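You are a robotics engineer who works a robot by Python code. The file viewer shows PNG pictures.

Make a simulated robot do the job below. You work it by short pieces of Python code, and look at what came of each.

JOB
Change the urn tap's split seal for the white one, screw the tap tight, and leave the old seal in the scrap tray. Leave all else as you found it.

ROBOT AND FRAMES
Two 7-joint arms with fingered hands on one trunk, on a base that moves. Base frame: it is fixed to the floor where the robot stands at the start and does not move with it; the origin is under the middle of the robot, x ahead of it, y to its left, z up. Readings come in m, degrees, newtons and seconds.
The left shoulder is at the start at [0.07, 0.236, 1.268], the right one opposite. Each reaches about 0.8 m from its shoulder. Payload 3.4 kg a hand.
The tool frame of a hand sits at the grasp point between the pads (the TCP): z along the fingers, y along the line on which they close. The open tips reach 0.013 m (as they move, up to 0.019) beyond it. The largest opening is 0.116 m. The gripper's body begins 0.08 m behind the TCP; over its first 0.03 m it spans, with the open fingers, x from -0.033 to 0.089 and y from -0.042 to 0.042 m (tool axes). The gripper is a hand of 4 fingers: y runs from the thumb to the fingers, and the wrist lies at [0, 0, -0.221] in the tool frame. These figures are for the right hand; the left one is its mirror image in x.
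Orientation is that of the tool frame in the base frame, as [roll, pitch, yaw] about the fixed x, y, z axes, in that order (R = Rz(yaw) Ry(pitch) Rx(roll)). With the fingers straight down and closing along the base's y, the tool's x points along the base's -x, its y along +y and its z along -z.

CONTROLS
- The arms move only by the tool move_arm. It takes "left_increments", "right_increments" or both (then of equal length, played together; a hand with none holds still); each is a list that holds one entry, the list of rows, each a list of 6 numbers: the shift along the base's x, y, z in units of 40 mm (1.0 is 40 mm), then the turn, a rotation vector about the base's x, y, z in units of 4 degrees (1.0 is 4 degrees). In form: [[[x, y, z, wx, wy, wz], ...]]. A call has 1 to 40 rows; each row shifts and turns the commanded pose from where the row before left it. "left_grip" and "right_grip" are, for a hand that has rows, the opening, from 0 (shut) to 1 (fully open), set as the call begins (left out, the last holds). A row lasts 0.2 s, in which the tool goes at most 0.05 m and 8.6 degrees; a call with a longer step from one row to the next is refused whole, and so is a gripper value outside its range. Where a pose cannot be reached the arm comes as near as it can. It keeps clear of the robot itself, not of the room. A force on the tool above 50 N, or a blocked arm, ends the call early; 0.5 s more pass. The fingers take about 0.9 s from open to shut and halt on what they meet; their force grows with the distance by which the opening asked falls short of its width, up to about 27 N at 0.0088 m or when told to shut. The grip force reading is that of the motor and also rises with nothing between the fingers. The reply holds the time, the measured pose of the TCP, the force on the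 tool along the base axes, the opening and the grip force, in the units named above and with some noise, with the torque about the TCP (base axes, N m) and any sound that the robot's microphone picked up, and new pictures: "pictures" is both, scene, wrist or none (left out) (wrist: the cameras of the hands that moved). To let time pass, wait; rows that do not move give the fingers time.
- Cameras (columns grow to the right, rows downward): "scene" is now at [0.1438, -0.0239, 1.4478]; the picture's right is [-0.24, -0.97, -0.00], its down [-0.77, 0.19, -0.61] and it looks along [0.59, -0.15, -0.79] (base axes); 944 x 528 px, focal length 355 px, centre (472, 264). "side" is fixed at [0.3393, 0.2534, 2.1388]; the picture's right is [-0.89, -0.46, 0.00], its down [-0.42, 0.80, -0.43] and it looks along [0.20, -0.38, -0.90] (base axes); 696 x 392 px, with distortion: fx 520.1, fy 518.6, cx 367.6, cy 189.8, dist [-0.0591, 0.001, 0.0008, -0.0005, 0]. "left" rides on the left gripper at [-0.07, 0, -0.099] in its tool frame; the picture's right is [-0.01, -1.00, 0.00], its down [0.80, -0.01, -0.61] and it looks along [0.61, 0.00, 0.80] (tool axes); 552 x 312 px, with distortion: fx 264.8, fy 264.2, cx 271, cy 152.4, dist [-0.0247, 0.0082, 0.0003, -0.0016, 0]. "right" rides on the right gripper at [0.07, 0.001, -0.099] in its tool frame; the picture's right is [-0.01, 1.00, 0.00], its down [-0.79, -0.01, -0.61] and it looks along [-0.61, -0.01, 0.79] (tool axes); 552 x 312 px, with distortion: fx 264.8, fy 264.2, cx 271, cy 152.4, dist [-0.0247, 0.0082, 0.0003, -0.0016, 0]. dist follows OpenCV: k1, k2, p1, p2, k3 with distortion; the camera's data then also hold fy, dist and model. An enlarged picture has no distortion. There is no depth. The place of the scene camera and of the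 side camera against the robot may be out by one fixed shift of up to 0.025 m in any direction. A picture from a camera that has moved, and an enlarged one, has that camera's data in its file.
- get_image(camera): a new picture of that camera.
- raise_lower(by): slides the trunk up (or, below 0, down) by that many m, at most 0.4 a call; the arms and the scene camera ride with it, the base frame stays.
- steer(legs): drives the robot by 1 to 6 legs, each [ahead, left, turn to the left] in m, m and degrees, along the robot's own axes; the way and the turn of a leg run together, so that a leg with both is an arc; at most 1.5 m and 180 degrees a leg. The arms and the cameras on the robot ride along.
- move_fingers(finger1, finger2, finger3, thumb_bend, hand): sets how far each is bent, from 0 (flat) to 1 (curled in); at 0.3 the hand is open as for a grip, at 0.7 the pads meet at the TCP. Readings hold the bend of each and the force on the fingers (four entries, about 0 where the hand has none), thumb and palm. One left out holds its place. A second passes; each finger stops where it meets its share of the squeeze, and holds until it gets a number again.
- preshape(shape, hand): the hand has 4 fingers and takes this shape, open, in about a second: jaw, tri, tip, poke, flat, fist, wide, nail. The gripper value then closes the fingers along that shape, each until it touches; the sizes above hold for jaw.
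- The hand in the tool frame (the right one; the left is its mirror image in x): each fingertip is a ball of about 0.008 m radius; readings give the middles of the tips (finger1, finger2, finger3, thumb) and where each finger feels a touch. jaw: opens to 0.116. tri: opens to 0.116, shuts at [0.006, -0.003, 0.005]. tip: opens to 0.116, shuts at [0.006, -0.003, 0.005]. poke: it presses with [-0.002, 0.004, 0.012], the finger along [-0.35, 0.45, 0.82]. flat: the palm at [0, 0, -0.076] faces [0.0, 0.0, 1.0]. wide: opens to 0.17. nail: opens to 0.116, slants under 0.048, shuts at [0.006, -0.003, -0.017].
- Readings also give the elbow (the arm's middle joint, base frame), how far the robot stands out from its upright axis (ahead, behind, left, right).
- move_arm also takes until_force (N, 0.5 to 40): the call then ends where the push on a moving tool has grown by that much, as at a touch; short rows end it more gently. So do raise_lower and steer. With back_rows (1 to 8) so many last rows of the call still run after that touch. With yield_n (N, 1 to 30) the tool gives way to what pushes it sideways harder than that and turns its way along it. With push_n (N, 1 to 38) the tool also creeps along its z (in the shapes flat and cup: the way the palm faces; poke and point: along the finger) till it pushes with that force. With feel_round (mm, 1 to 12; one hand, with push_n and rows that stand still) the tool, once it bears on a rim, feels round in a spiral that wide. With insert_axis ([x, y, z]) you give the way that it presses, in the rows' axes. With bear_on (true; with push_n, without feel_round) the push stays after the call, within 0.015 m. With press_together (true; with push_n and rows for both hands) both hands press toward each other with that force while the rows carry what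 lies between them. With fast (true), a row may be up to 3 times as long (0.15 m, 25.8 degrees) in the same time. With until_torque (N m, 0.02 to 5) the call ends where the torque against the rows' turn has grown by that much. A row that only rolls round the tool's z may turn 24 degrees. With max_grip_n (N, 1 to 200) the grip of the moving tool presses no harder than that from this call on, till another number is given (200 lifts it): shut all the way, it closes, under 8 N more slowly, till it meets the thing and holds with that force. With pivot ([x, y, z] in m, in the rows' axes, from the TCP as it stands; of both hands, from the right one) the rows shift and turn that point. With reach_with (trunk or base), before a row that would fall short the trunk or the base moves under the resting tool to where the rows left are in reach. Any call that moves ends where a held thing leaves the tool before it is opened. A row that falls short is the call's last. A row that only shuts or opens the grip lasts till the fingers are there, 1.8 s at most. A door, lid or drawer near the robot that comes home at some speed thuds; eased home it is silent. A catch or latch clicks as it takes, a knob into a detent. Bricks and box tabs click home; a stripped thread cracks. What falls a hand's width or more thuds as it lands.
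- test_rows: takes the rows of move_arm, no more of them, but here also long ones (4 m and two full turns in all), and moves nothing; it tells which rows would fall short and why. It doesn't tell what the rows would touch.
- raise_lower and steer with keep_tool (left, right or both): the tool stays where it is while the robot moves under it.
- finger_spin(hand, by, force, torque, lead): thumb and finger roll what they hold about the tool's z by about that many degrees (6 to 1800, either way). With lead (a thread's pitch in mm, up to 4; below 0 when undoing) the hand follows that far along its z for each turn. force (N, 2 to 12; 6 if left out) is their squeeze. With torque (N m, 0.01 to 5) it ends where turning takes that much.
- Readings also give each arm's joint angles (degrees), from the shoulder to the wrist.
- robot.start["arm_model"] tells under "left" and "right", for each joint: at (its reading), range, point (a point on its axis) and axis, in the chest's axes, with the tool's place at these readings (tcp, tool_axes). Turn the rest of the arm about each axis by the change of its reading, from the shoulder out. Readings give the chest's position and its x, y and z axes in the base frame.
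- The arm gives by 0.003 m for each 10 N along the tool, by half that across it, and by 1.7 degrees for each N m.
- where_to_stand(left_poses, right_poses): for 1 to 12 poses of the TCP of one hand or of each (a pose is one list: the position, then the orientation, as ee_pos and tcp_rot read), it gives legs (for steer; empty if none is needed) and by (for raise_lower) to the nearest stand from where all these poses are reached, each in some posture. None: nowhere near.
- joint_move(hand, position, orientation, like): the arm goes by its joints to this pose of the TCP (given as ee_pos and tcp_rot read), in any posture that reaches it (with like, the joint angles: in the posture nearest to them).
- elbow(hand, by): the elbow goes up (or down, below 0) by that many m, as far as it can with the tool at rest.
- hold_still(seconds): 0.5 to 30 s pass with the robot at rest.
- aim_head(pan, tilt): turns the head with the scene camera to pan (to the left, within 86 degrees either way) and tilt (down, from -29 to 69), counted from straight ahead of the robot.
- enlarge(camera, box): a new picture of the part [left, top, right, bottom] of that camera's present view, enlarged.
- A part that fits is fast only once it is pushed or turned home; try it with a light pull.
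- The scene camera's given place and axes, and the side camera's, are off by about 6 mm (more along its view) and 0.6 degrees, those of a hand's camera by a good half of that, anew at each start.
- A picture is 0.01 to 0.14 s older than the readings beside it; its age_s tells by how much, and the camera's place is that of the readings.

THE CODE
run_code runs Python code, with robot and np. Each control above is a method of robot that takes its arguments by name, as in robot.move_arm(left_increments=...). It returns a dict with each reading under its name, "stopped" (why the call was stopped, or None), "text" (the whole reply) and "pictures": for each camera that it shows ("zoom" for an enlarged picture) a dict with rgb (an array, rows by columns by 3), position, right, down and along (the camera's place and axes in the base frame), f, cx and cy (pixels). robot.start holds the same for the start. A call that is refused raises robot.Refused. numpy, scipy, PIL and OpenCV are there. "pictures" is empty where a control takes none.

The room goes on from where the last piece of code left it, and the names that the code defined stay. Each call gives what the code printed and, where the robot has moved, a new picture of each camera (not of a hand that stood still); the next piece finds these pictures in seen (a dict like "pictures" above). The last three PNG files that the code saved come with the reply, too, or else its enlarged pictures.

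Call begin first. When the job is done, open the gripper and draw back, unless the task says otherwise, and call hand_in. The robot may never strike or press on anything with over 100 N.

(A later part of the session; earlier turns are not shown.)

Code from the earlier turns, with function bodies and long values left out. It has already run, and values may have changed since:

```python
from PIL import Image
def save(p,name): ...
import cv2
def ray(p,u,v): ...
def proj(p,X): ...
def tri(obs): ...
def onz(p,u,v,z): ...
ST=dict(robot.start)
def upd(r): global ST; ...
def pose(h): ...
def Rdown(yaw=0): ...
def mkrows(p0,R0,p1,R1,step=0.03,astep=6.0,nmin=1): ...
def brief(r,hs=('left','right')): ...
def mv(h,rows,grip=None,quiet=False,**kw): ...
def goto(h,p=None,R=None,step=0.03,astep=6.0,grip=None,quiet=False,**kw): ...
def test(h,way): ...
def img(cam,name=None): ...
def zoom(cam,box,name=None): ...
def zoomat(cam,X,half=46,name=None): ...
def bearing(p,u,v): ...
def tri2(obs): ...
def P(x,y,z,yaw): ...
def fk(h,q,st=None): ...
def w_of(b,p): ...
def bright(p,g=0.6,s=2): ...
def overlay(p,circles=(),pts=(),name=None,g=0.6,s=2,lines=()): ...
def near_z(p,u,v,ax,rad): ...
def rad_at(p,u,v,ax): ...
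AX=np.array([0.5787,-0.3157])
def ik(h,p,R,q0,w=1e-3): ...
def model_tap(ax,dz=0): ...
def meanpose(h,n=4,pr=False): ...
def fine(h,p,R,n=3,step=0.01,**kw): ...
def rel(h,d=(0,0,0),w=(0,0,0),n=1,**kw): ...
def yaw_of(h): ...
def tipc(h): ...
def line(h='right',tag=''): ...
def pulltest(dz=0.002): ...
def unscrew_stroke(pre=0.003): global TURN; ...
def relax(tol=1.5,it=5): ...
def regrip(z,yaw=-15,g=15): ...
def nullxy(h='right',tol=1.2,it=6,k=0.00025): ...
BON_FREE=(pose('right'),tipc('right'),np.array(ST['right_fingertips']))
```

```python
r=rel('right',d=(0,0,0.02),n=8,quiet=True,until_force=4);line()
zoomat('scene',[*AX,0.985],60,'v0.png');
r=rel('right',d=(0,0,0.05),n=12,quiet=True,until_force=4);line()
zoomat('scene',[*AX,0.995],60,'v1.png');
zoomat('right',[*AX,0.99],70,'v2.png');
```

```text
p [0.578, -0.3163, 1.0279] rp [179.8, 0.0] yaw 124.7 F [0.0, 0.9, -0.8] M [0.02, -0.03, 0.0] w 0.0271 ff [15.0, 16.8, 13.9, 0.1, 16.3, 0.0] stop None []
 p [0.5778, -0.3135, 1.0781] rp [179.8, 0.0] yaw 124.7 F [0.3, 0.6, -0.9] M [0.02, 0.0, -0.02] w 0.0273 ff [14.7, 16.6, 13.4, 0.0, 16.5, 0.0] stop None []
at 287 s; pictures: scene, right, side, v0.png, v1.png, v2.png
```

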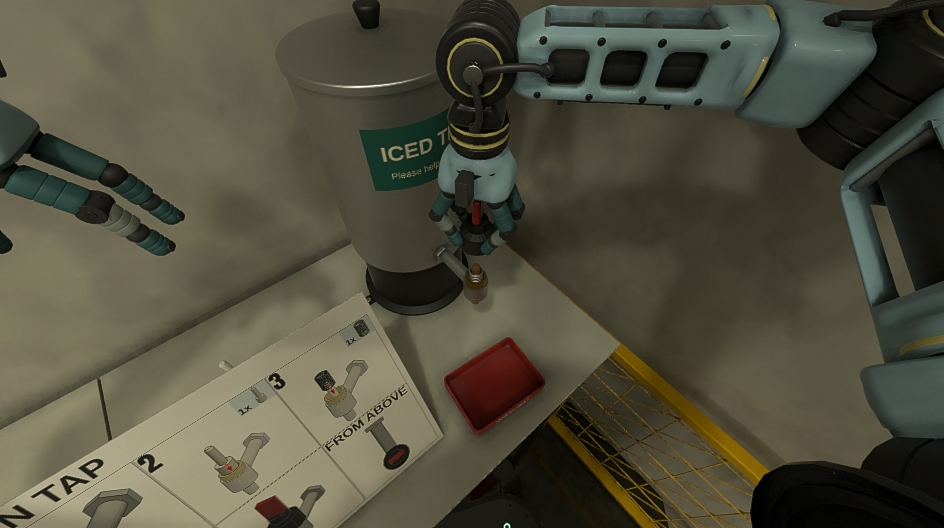

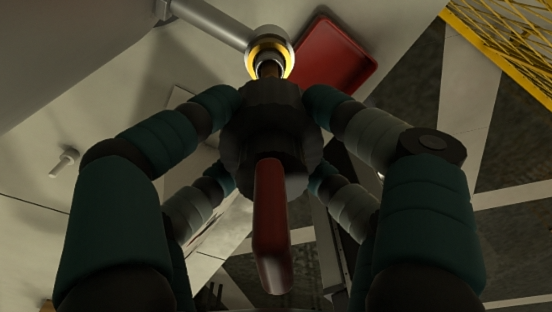

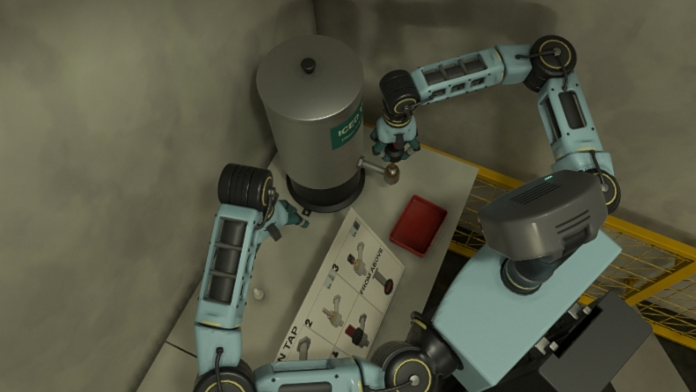

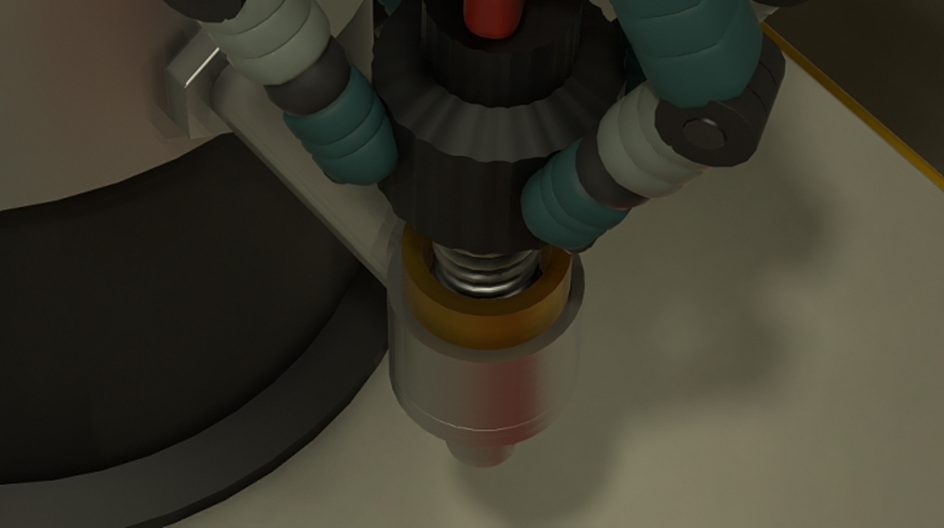

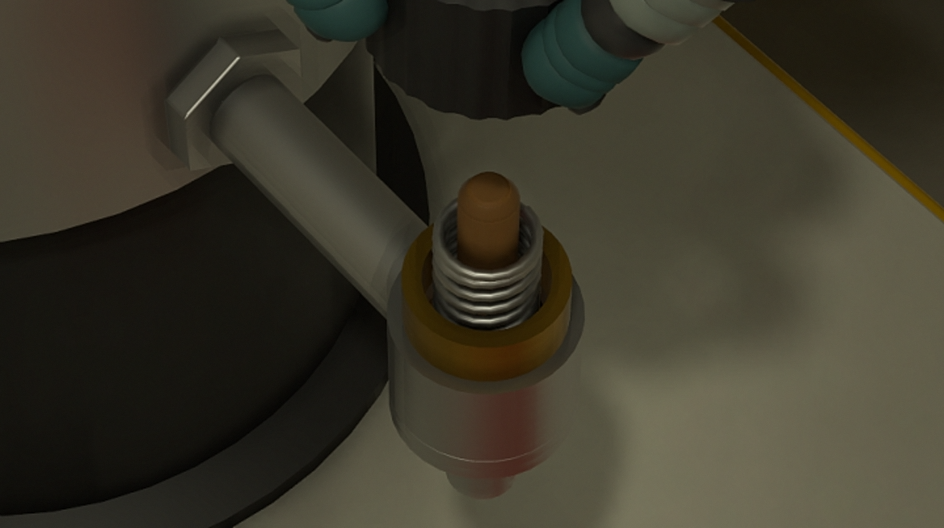

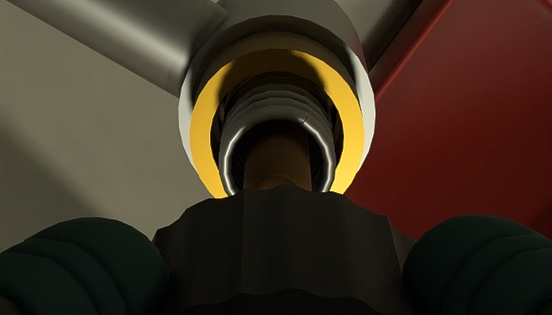

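```python
SCN0=zoomat('scene',[*AX,0.995],60)
BP=np.array([0.555,-0.43])
r=goto('right',[*BP,1.085],Rdown(40),step=0.02,astep=6)
r=goto('right',[*BP,0.97],Rdown(40),step=0.02,until_force=6)
print(r['stands out'])
```

```text
t=291.0 stop=None
 right p=[0.5549, -0.433, 1.0876] rot=[179.9, 0.1, -139.9] F=[-0.3, -0.3, -0.3] M=[-0.01, -0.01, 0.01] w=0.0273 gf=14.6 q=[107.4, 53.5, -102.8, 103.4, -79.9, 88.8, 78.2] elb=[0.2737, -0.5518, 1.309]
  right joints allow a turn about the tool's z of: [90.0, -250.0]
t=296.2 stop=None
 right p=[0.5558, -0.4307, 0.9701] rot=[-179.9, -0.1, -139.8] F=[-0.9, 0.8, -1.6] M=[0.0, -0.02, 0.0] w=0.0273 gf=14.7 q=[96.4, 51.9, -110.0, 102.9, -89.6, 74.5, 79.8] elb=[0.2828, -0.5531, 1.2746]
  right joints allow a turn about the tool's z of: [90.0, -250.0]
[0.537, 0.263, 0.526, 0.507]
at 296 s; pictures: scene, right, side, 371_zoom.png
```

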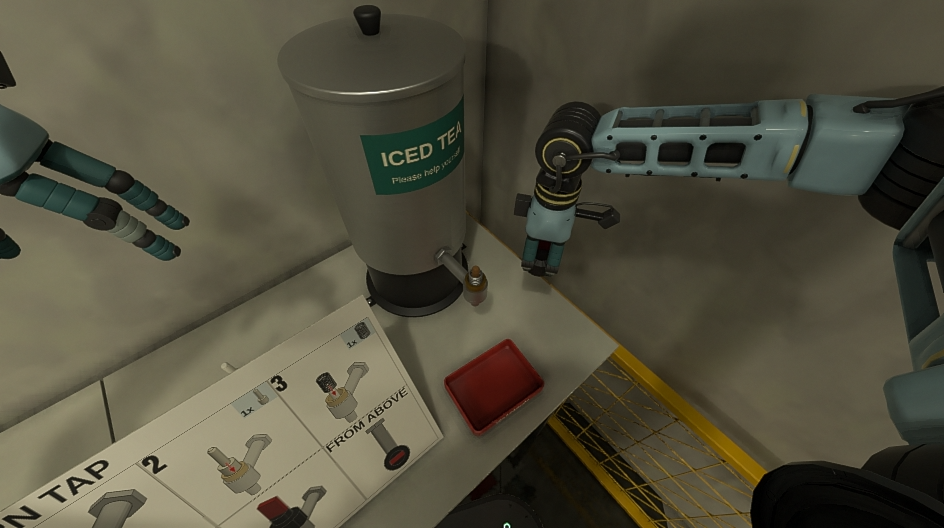

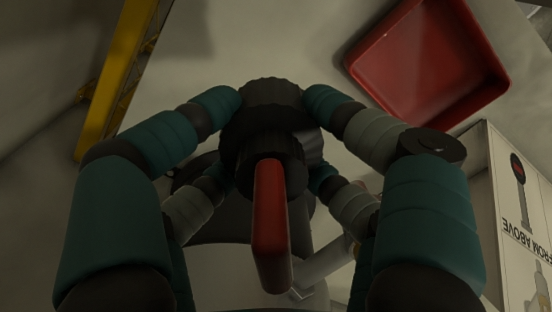

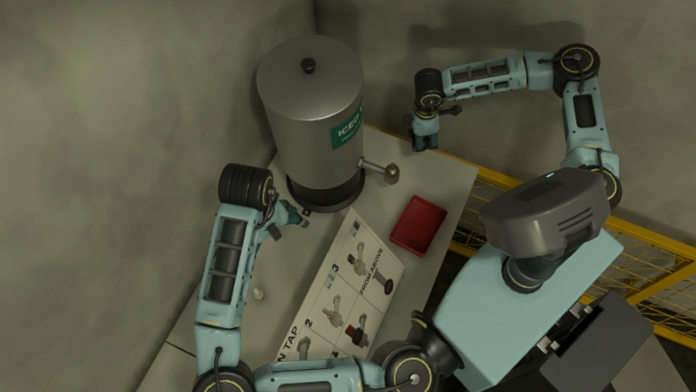

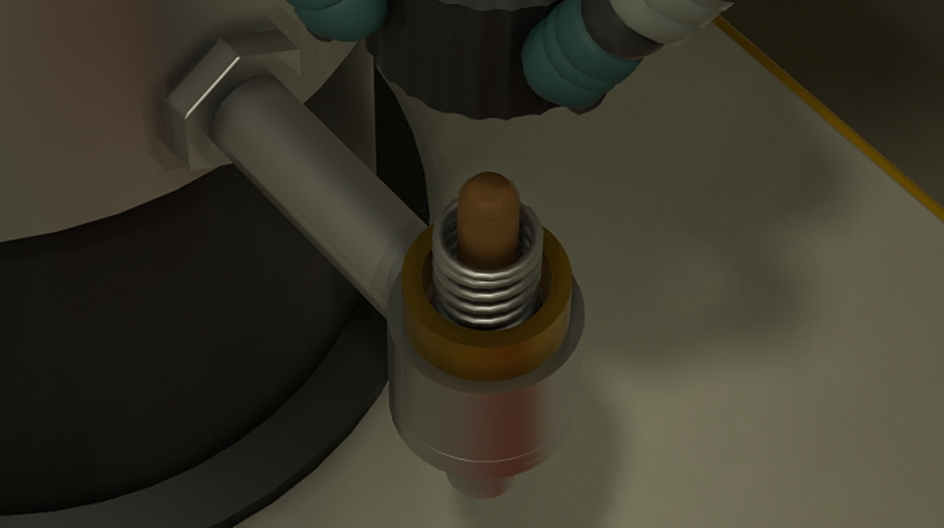

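```python
r=goto('right',[*BP,0.845],Rdown(40),step=0.015,until_force=5)
r=rel('right',d=(0,0,-0.06),n=30,until_force=2.5)
upd(robot.hold_still(seconds=0.6));line()
zoomat('scene',[*BP,0.83],60,'v0.png');
```

```text
t=301.9 stop=None
 right p=[0.5547, -0.4294, 0.8431] rot=[180.0, -0.1, -140.3] F=[0.2, 0.0, 0.1] M=[0.0, 0.01, -0.01] w=0.0272 gf=15.0 q=[80.0, 44.0, -113.6, 90.2, -98.5, 59.8, 79.9] elb=[0.3106, -0.5334, 1.2217]
  right joints allow a turn about the tool's z of: [90.0, -250.0]
t=307.0 stop=stopped in row 23 (right hand): the force on the tool changed by as much as was asked; the commanded pose now lies on the row's line, as far along as the tool got
 right p=[0.5563, -0.4279, 0.8012] rot=[179.9, -0.1, -140.3] F=[0.0, 0.5, -0.8] M=[0.02, 0.02, -0.01] w=0.0273 gf=14.6 q=[74.9, 40.3, -113.9, 83.8, -99.7, 55.7, 78.9] elb=[0.3228, -0.5167, 1.2002]
  right joints allow a turn about the tool's z of: [90.0, -250.0] | stopped in row 23 (right hand): the force on the tool changed by as much as was asked; the commanded pose now lies on the row's line, as far along as the tool got
 p [0.5563, -0.4279, 0.8013] rp [180.0, -0.1] yaw 39.7 F [-0.04, -0.31, -0.75] M [0.01, 0.0, 0.0] w 0.0273 ff [16.9, 18.5, 16.2, 0.0, 19.1, 0.1] stop None []
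at 308 s; pictures: scene, right, side, v0.png
```

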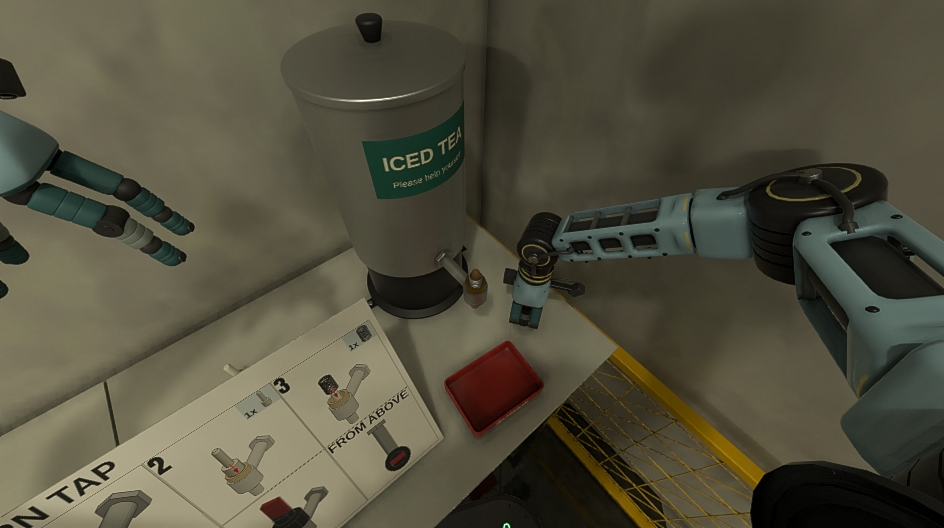

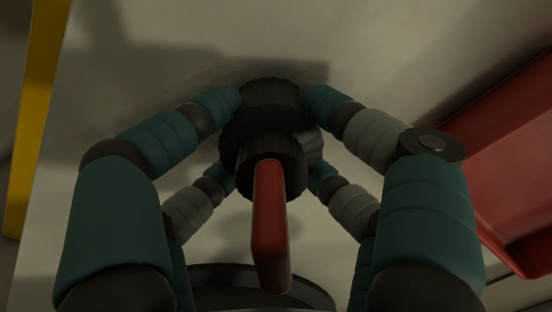

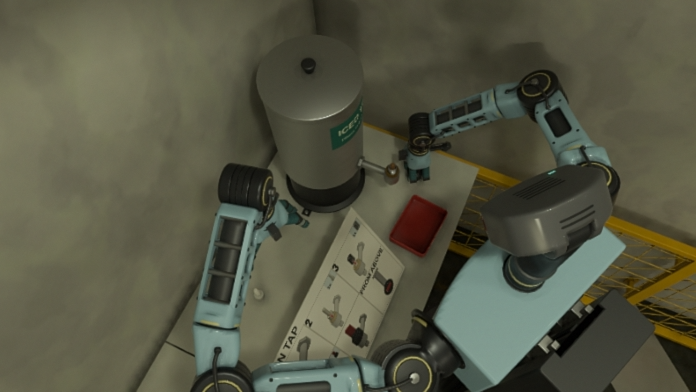

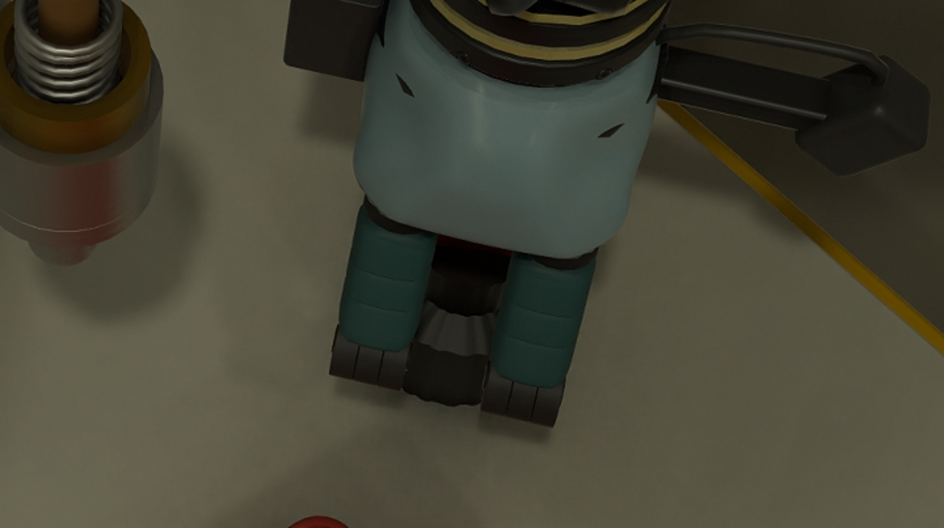

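```python
for i in range(3):
    rel('right',d=(0,0,-0.001),n=2,quiet=True);upd(robot.hold_still(seconds=0.5));line()
    if ST['right_mean force'][2]>0.8:break
if ST['right_mean force'][2]>0.8:
    BON_TAB=(pose('right'),tipc('right'));print(BON_TAB)
    rel('right',n=2,grip=0.35,quiet=True);line()
    rel('right',n=1,grip=0.55,quiet=True);line()
    BON_IMG=zoomat('right',[*BP,0.81],200)
    rel('right',d=(0,0,0.09),n=9,quiet=True);line()
    rel('right',d=(0,0,0.14),n=7,quiet=True);line()
```

```text
p [0.5559, -0.4282, 0.8011] rp [179.9, -0.1] yaw 39.7 F [0.08, -0.23, 1.12] M [0.02, 0.02, 0.01] w 0.0273 ff [16.6, 18.8, 16.3, 0.0, 19.3, 0.1] stop None []
((array([ 0.5559, -0.4282,  0.8011]), Rotation.from_matrix(array([[-0.7694, -0.6388, -0.0025],
                            [-0.6388,  0.7694,  0.0002],
                            [ 0.0017,  0.0017, -1.    ]]))), array([ 0.5555, -0.4278,  0.7969]))
 p [0.5535, -0.4279, 0.8018] rp [180.0, -0.1] yaw 39.7 F [0.3, 0.0, 0.57] M [-0.01, 0.0, 0.0] w 0.0425 ff [0.0, 0.1, 0.0, 0.1, 0.0, 0.0] stop None []
 p [0.5536, -0.428, 0.8019] rp [180.0, -0.1] yaw 39.7 F [0.37, -0.01, 0.15] M [-0.02, 0.0, -0.02] w 0.0629 ff [0.0, 0.0, 0.0, 0.0, 0.0, 0.1] stop None []
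 p [0.5555, -0.4294, 0.8908] rp [180.0, 0.0] yaw 39.7 F [0.4, -0.6, 0.1] M [-0.02, 0.01, -0.01] w 0.0629 ff [0.0, 0.0, 0.0, 0.0, 0.0, 0.1] stop None []
 p [0.5537, -0.4291, 1.0322] rp [180.0, 0.0] yaw 39.7 F [-0.5, 0.3, -0.4] M [-0.01, -0.02, 0.01] w 0.0629 ff [0.0, 0.1, 0.1, 0.0, 0.0, 0.0] stop None []
at 315 s; pictures: scene, right, side, 386_zoom.png
```

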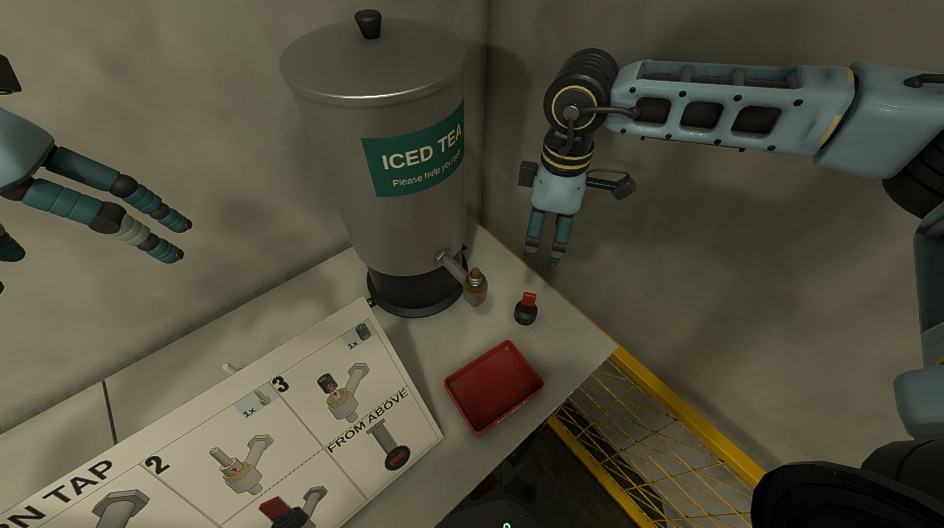

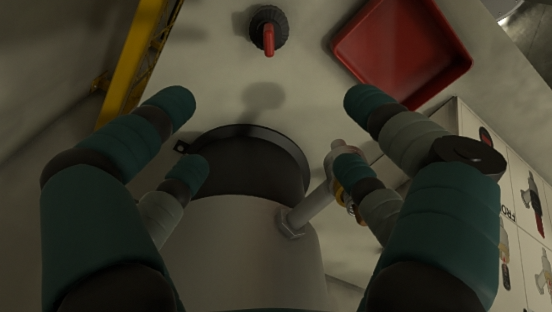

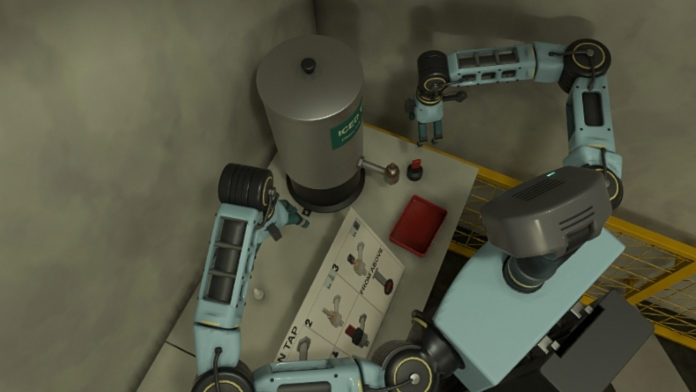

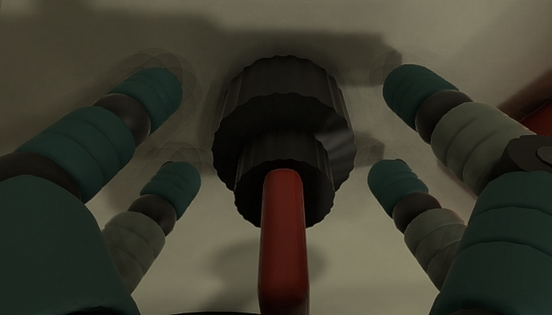

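```python
U=[]
for i,(yaw,d,z) in enumerate([(75,0.075,0.985),(0,0.075,0.985)]):
    a=np.radians(yaw)
    if i==1: goto('right',[AX[0]-0.1*np.cos(np.radians(37)),AX[1]-0.1*np.sin(np.radians(37)),z],Rdown(37),quiet=True)
    r=goto('right',[AX[0]-d*np.cos(a),AX[1]-d*np.sin(a),z],Rdown(yaw),grip=0.8,quiet=True)
    upd(robot.hold_still(seconds=0.5));line()
    U.append(zoomat('right',[*AX,0.985],70))
    overlay(U[-1],[],[[*AX,z] for z in (0.97,0.98,0.99,1.0,1.01)],name='v%d.png'%i)
```

```text
p [0.5594, -0.3878, 0.9857] rp [179.8, -0.3] yaw 74.9 F [0.06, -0.12, 0.1] M [-0.02, -0.01, 0.01] w 0.092 ff [0.0, 0.0, 0.0, 0.1, 0.0, 0.1] stop None []
 p [0.5064, -0.3141, 0.9866] rp [179.6, 0.1] yaw -0.2 F [-0.04, -0.12, -0.52] M [0.02, 0.0, -0.02] w 0.092 ff [0.0, 0.0, 0.0, 0.0, 0.0, 0.1] stop None []
at 321 s; pictures: scene, right, side, v0.png, v1.png
```

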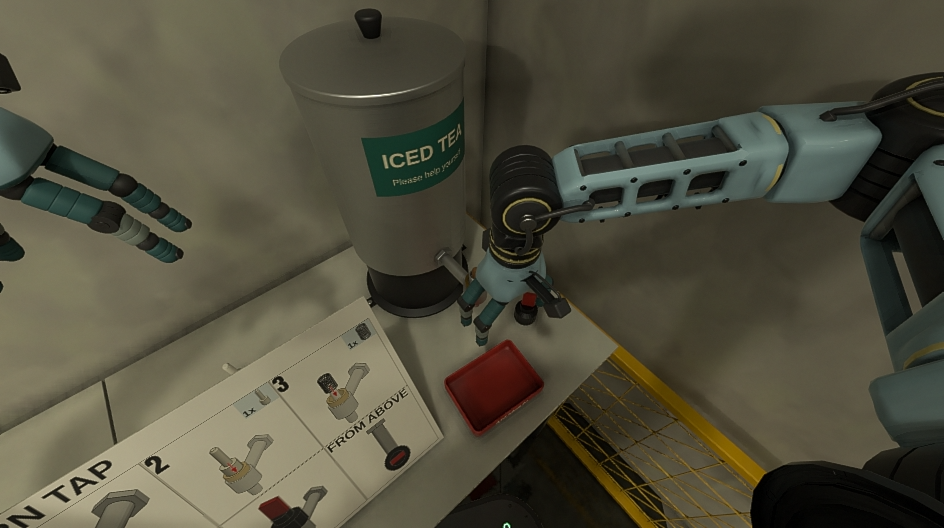

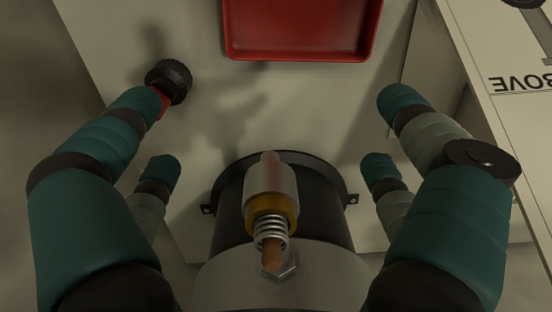

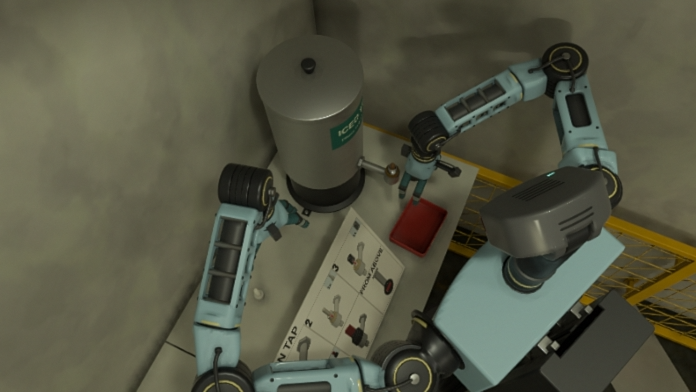

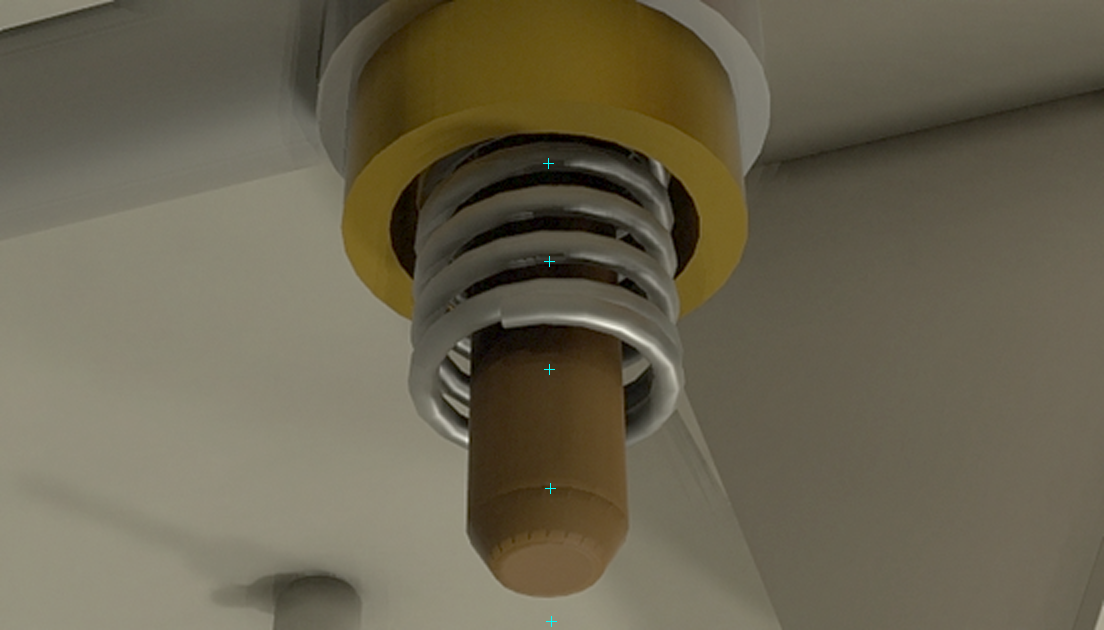

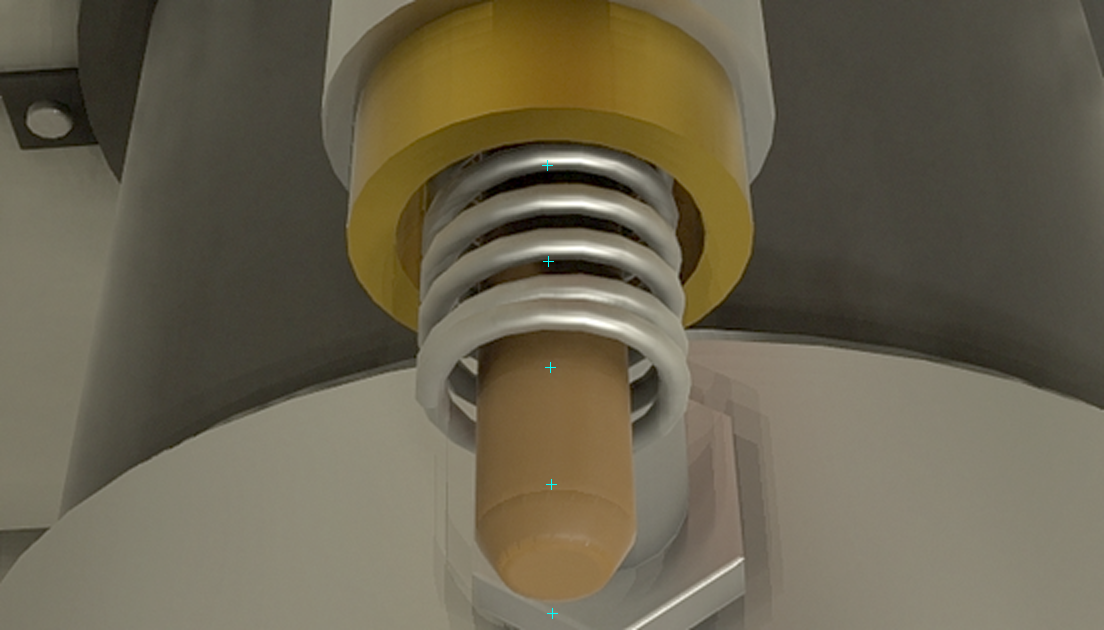

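```python
p=U[1]
def f2(u,v): return (u+0.5)/2-0.5,(v+0.5)/2-0.5
for nm,(ua,ub,v) in dict(body=(322,775,120),collar=(347,753,230),bore=(396,706,232),spring=(415,691,385),stem=(475,636,520)).items():
    print(nm,(rad_at(p,*f2(ua,v),AX)+rad_at(p,*f2(ub,v),AX))/2)
goto('right',[0.49,-0.33,1.05],Rdown(10),quiet=True)
for sh in ('tip','tri'):
    r=upd(robot.preshape(shape=sh,hand='right'));print(sh,r['right_grip_width'],r['right_fingertips'])
    for g in (0.4,0.19,0.1):
        r=rel('right',n=1,grip=g,quiet=True);print(g,r['right_grip_width'],r['right_fingertips'],r['right_bend'])
    img('right',sh+'.png')
zoomat('scene',[0.49,-0.33,1.07],90,'v0.png');
```

```text
body 0.019885593711962076
collar 0.016947793083482467
bore 0.012966623826113972
spring 0.010785248282427776
stem 0.005952250861278792
tip 0.1158 [[0.019, 0.0659, 0.0046], [-0.019, 0.0664, 0.005], [-0.0189, -0.0661, 0.0054], [0.0186, -0.066, 0.0054]]
0.4 0.0468 [[0.019, 0.031, 0.005], [-0.0185, 0.0307, 0.006], [-0.019, -0.0312, 0.0052], [0.0197, -0.0316, 0.0043]] [0.54, 0.54, 0.54, 0.53]
0.19 0.0218 [[0.0181, 0.018, 0.0041], [-0.0198, 0.0166, 0.004], [-0.0192, -0.0172, 0.0034], [0.0195, -0.0185, 0.0052]] [0.64, 0.64, 0.64, 0.63]
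0.1 0.0128 [[0.0192, 0.0151, 0.0039], [-0.0187, 0.0131, 0.0047], [-0.0193, -0.0139, 0.0036], [0.0196, -0.0125, 0.0044]] [0.65, 0.66, 0.66, 0.66]
tri 0.1138 [[0.0195, 0.0622, 0.0047], [-0.0188, 0.0634, 0.0045], [-0.0192, -0.0644, 0.0044], [0.0177, -0.0634, 0.0049]]
0.4 0.046 [[0.0192, 0.0305, 0.0041], [-0.0196, 0.0299, 0.0053], [-0.0194, -0.0312, 0.0041], [0.0195, -0.0306, 0.0049]] [0.55, 0.55, 0.55, 0.54]
0.19 0.0223 [[0.0191, 0.0181, 0.0035], [-0.0192, 0.0179, 0.0035], [-0.0191, -0.0181, 0.0042], [0.0189, -0.0196, 0.0052]] [0.63, 0.63, 0.63, 0.62]
0.1 0.0106 [[0.0186, 0.0087, 0.0036], [-0.0191, 0.0099, 0.003], [-0.0195, -0.0094, 0.0023], [0.0193, -0.0098, 0.0035]] [0.7, 0.7, 0.7, 0.67]
at 332 s; pictures: scene, right, side, tip.png, tri.png, v0.png
```

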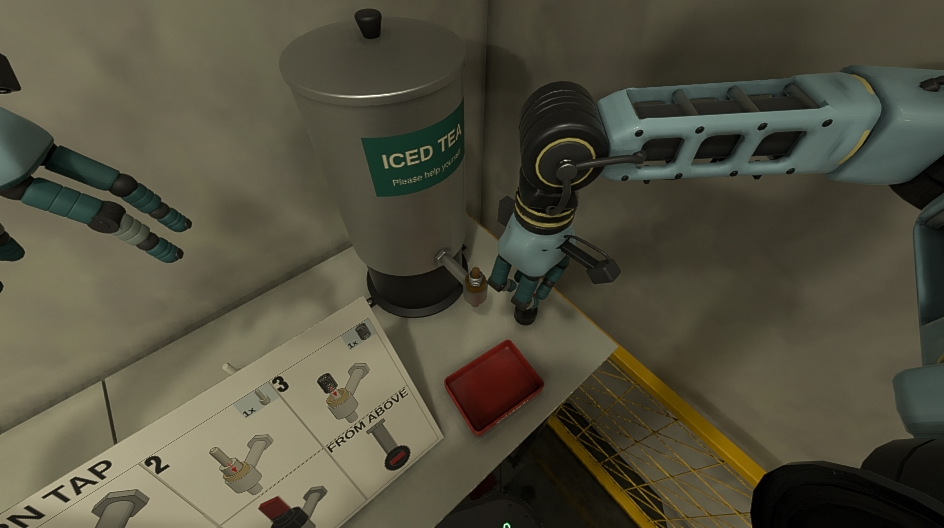

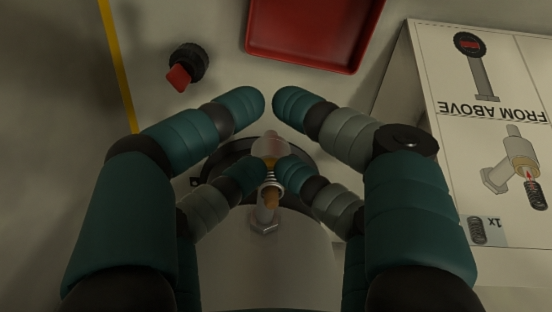

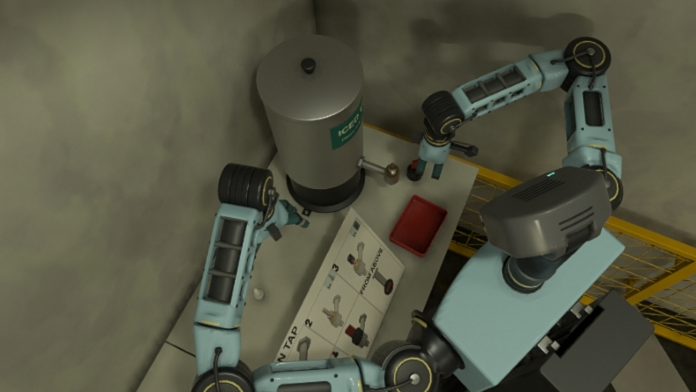

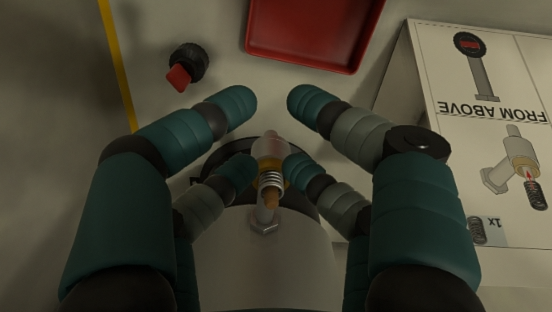

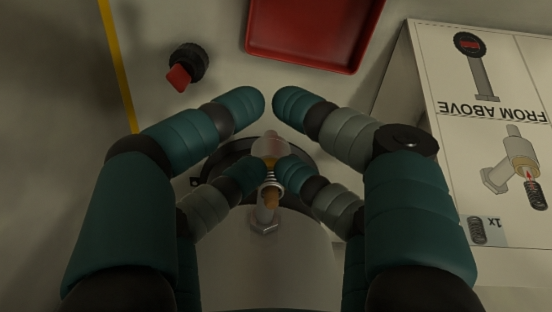

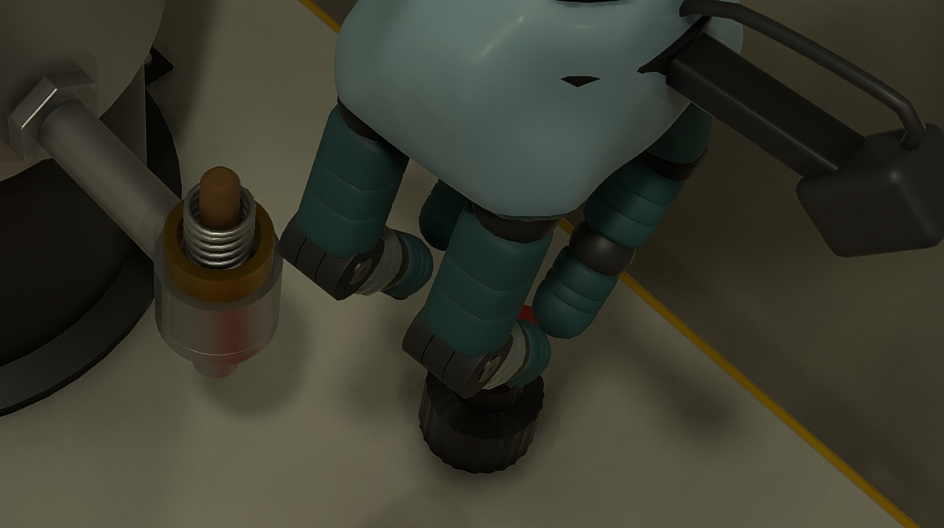

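```python
def pinch_tcp(h,X,yaw,side=None):
    # TCP such that the pinch pair's middle is at X
    sx=0.019*(1 if h=='right' else -1) if side is None else side
    return np.array(X,float)-Rdown(yaw).apply([sx,0,0.0047])
def pinchpt(h,pair=(0,3)):
    p,R=pose(h);t=np.array(ST[h+'_fingertips']);return p+R.apply(t[list(pair)].mean(0))
def tips(h):
    p,R=pose(h);return p+R.apply(np.array(ST[h+'_fingertips']))
def draw_balls(a,p,cs,s=2,rad=0.008):
    for c in cs:
        d=c-p['position'];d/=np.linalg.norm(d);e1=np.cross(d,[0,0,1.]);e1/=np.linalg.norm(e1);e2=np.cross(d,e1)
        for t in np.linspace(0,2*np.pi,30,endpoint=False):
            u,v=(proj(p,c+rad*(np.cos(t)*e1+np.sin(t)*e2))+0.5)*s-0.5
            if abs(u)<5000 and abs(v)<5000: cv2.circle(a,(int(round(u)),int(round(v))),1,(255,0,255),-1)
    return a
def open_tap(): return [([*AX,.977],.017),([*AX,.977],.013)]
def look(h,X,half,circles=(),pts=(),name='v0.png',g=0.6):
    p=zoomat(h,X,half);a=overlay(p,circles,pts,g=g);draw_balls(a,p,tips(h));Image.fromarray(a).save(name);return p
upd(robot.preshape(shape='tip',hand='right'))
YS=60
goto('right',pinch_tcp('right',[*AX,1.05],YS),Rdown(YS),grip=0.36,quiet=True)
fine('right',pinch_tcp('right',[*AX,1.0],YS),Rdown(YS),n=1,step=0.006,until_force=3)
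upd(robot.hold_still(seconds=0.5));print(pinchpt('right'),tips('right'))
p=look('right',[*AX,0.99],130,open_tap()+[([*AX,.992],.011)],[[*AX,1.006]])
zoomat('scene',[*AX,0.995],60,'v1.png');
```

```text
t=338.5 stop=None
 right p=[0.5874, -0.2968, 1.0051] rot=[179.8, 0.3, -120.0] F=[0.2, 0.2, -0.4] M=[-0.01, -0.02, 0.0] w=0.0406 gf=0.0 q=[94.4, 32.8, -101.2, 101.5, -87.9, 80.3, 77.8] elb=[0.3625, -0.5036, 1.2765]
  right joints allow a turn about the tool's z of: [90.0, -250.0]
[ 0.5773 -0.3132  1.0002] [[ 0.5514 -0.2987  1.    ]
 [ 0.5714 -0.266   1.0003]
 [ 0.6214 -0.2942  0.9993]
 [ 0.6033 -0.3277  1.0004]]
at 339 s; pictures: scene, right, side, v0.png, v1.png
```

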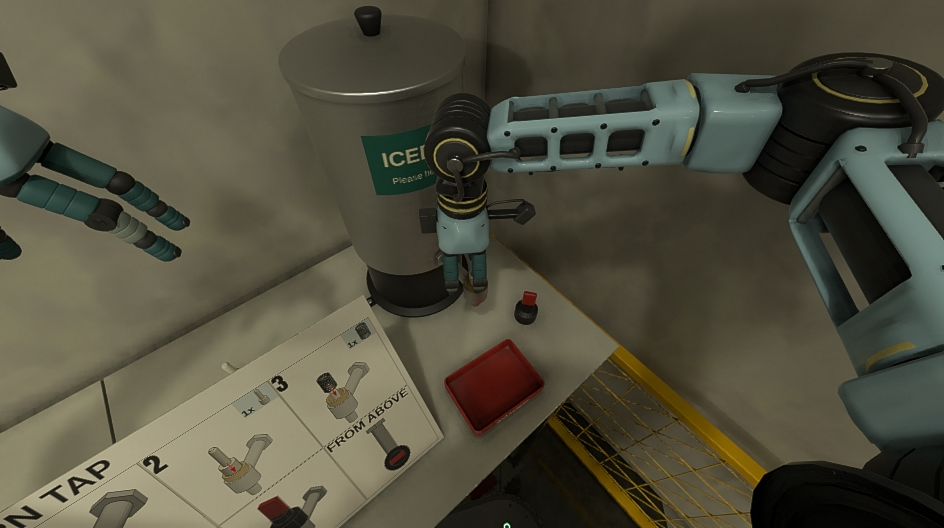

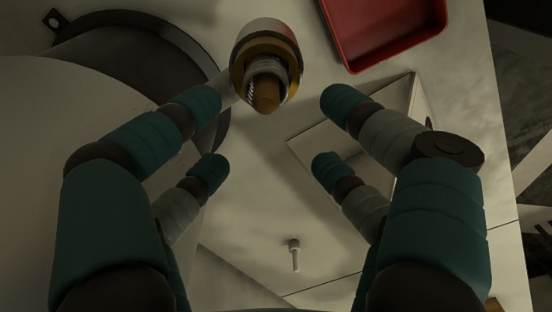

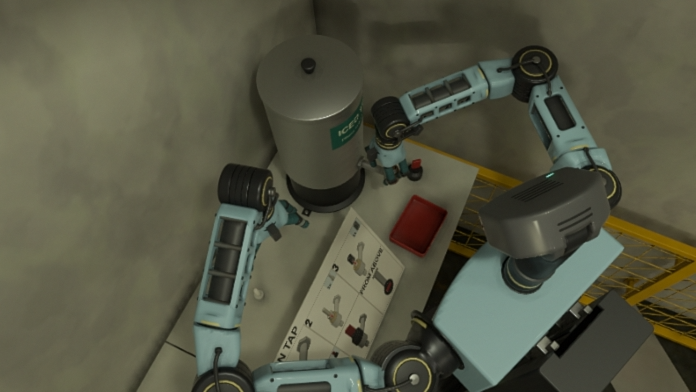

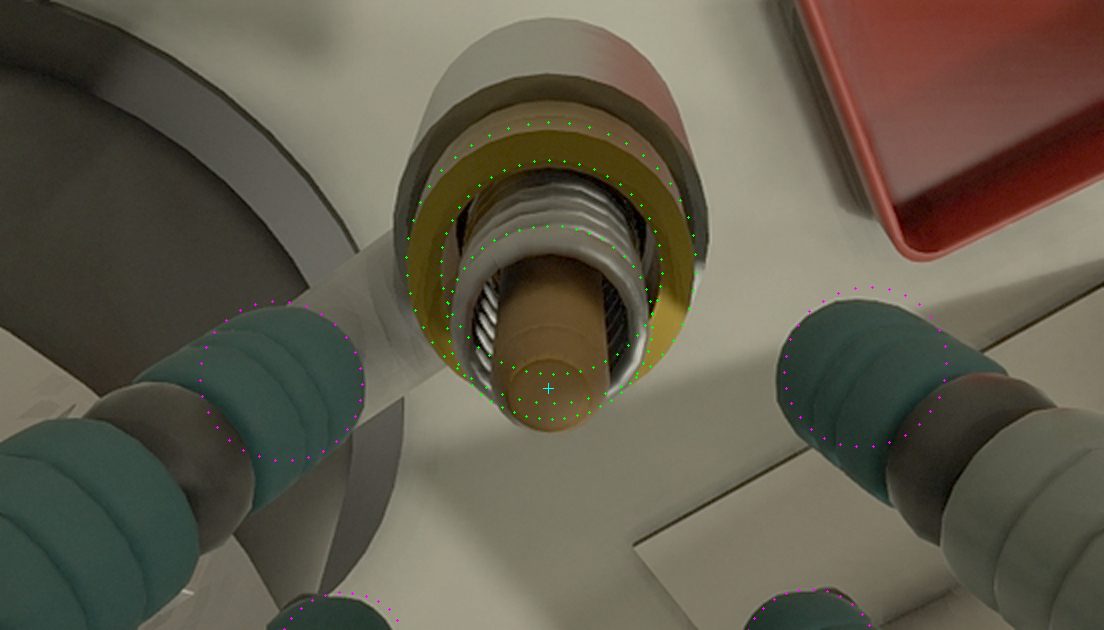

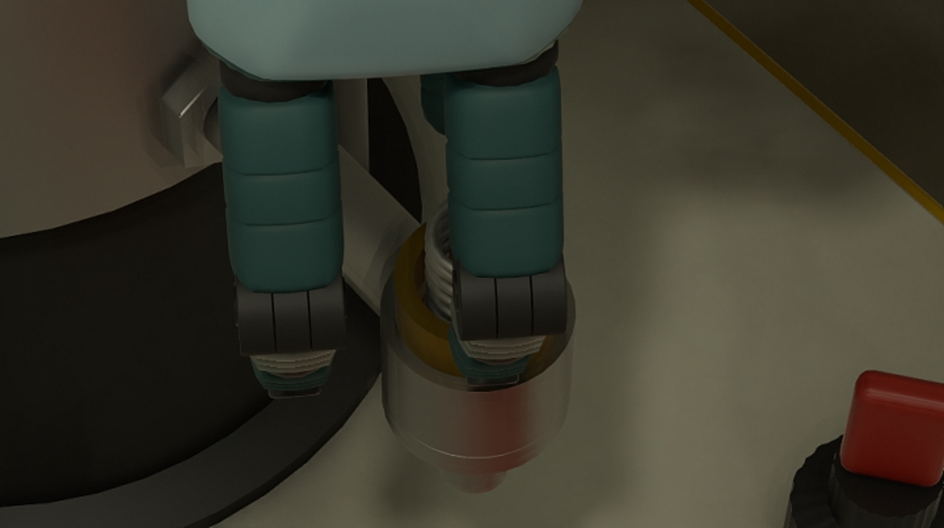

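```python
def servo(h,X,yaw,pair=(0,3),tol=0.0007,it=5,ax=(1,1,1),R=None,**kw):
    for i in range(it):
        upd(robot.hold_still(seconds=0.5))
        e=(np.array(X,float)-pinchpt(h,pair))*np.array(ax)
        if np.linalg.norm(e)<tol:break
        rv=((R or Rdown(yaw))*pose(h)[1].inv()).as_rotvec(degrees=True)
        if np.linalg.norm(rv)<0.6: rv=rv*0
        n=int(max(1,np.ceil(np.linalg.norm(e)/0.004)))
        r=rel(h,d=e*(0.8 if np.linalg.norm(e)<0.004 else 1),w=rv,n=n,quiet=True,**kw)
        if r['stopped']:print(r['stopped']);break
    print('pinch at',pinchpt(h,pair),'err',np.array(X)-pinchpt(h,pair),'rot',ST[h+'_tcp_rot'],'F',ST[h+'_ft_force'])
servo('right',[*AX,0.988],YS,until_force=3)
p=look('right',[*AX,0.99],130,open_tap()+[([*AX,.992],.011)],[[*AX,1.006]])
p=zoomat('scene',[*AX,0.995],60);a=overlay(p,open_tap()+[([*AX,.935],.02)],[[*AX,.905]],s=1);draw_balls(a,p,tips('right'),s=1);Image.fromarray(a).save('v1.png')
```

```text
pinch at [ 0.5794 -0.3162  0.9879] err [-0.0007  0.0005  0.0001] rot [179.9, 0.3, -120.1] F [-0.5, 0.2, 0.8]
at 345 s; pictures: scene, right, side, v0.png, v1.png
```

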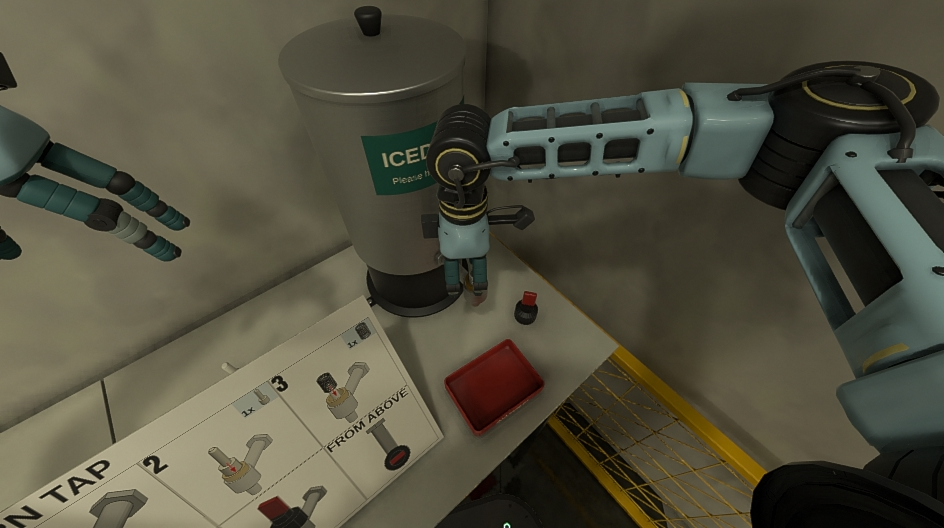

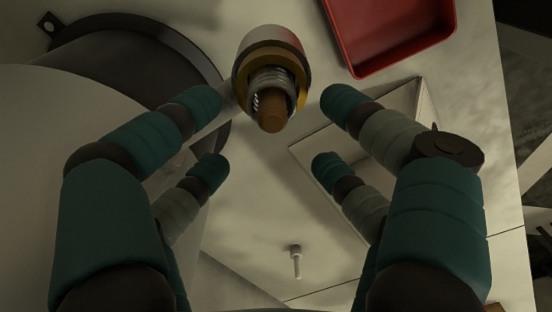

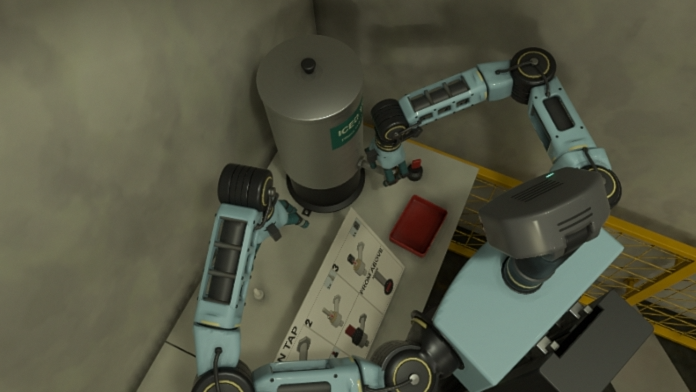

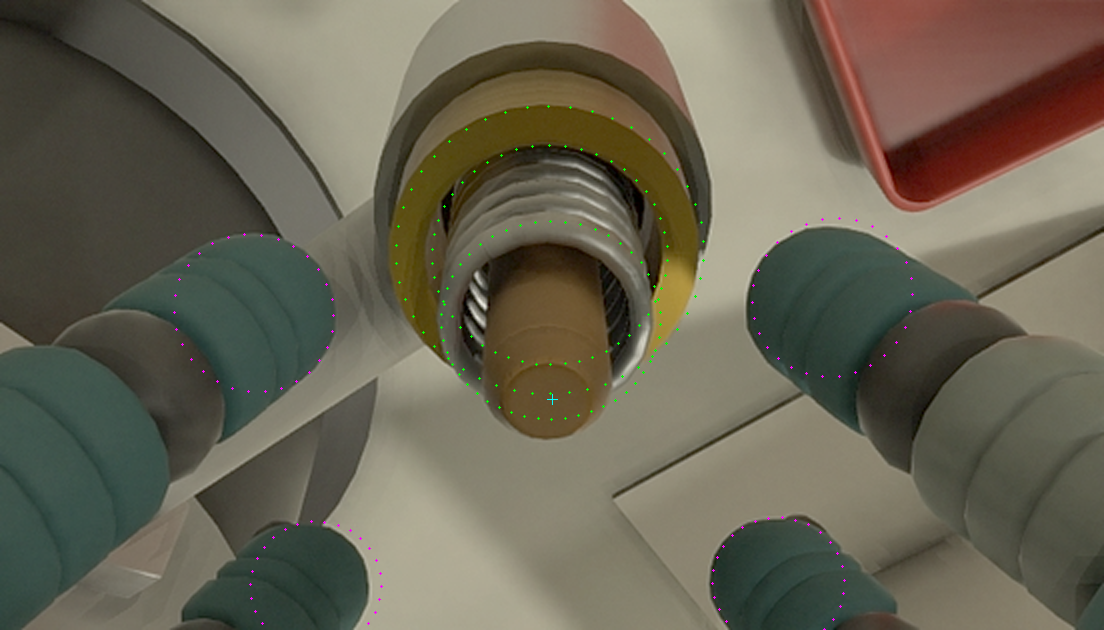

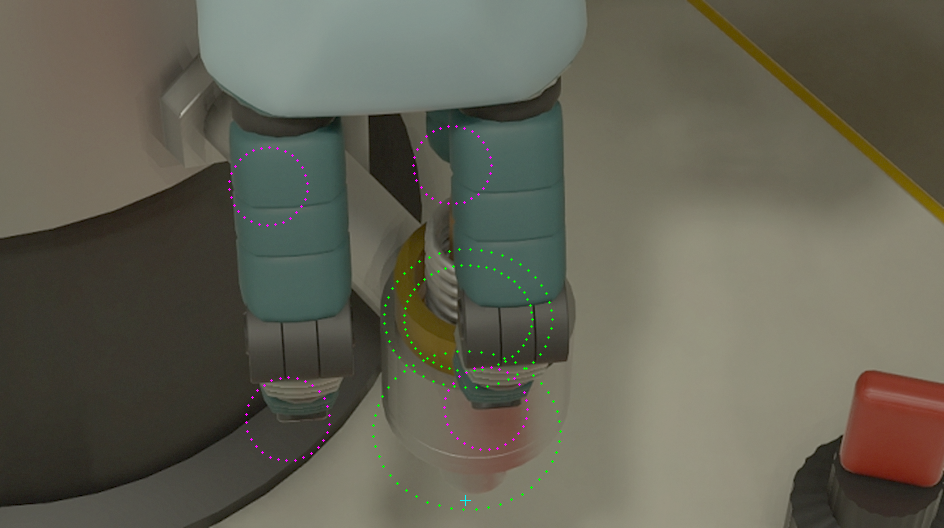

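```python
r=rel('right',n=1,grip=0.0,max_grip_n=6,quiet=True);upd(robot.hold_still(seconds=0.6));line()
print(ST['right_fingertips'],ST.get('right_touch'),pinchpt('right'))
p=look('right',[*AX,0.99],130,open_tap()+[([*AX,.992],.011)],[[*AX,1.006]])
```

```text
p [0.5894, -0.2997, 0.9923] rp [179.9, 0.3] yaw 59.9 F [0.2, 0.18, 0.17] M [0.02, -0.02, -0.01] w 0.0123 ff [5.9, 0.0, 0.0, 0.1, 5.8, 0.0] stop None []
[[0.019, 0.0149, 0.0053], [-0.019, 0.0064, 0.0037], [-0.0183, -0.006, 0.0038], [0.0183, -0.0171, 0.0031]] [[0.0182, 0.0091, 0.0047], None, None, [0.0182, -0.0119, 0.0039]] [ 0.581  -0.3164  0.988 ]
at 347 s; pictures: scene, right, side, v0.png
```

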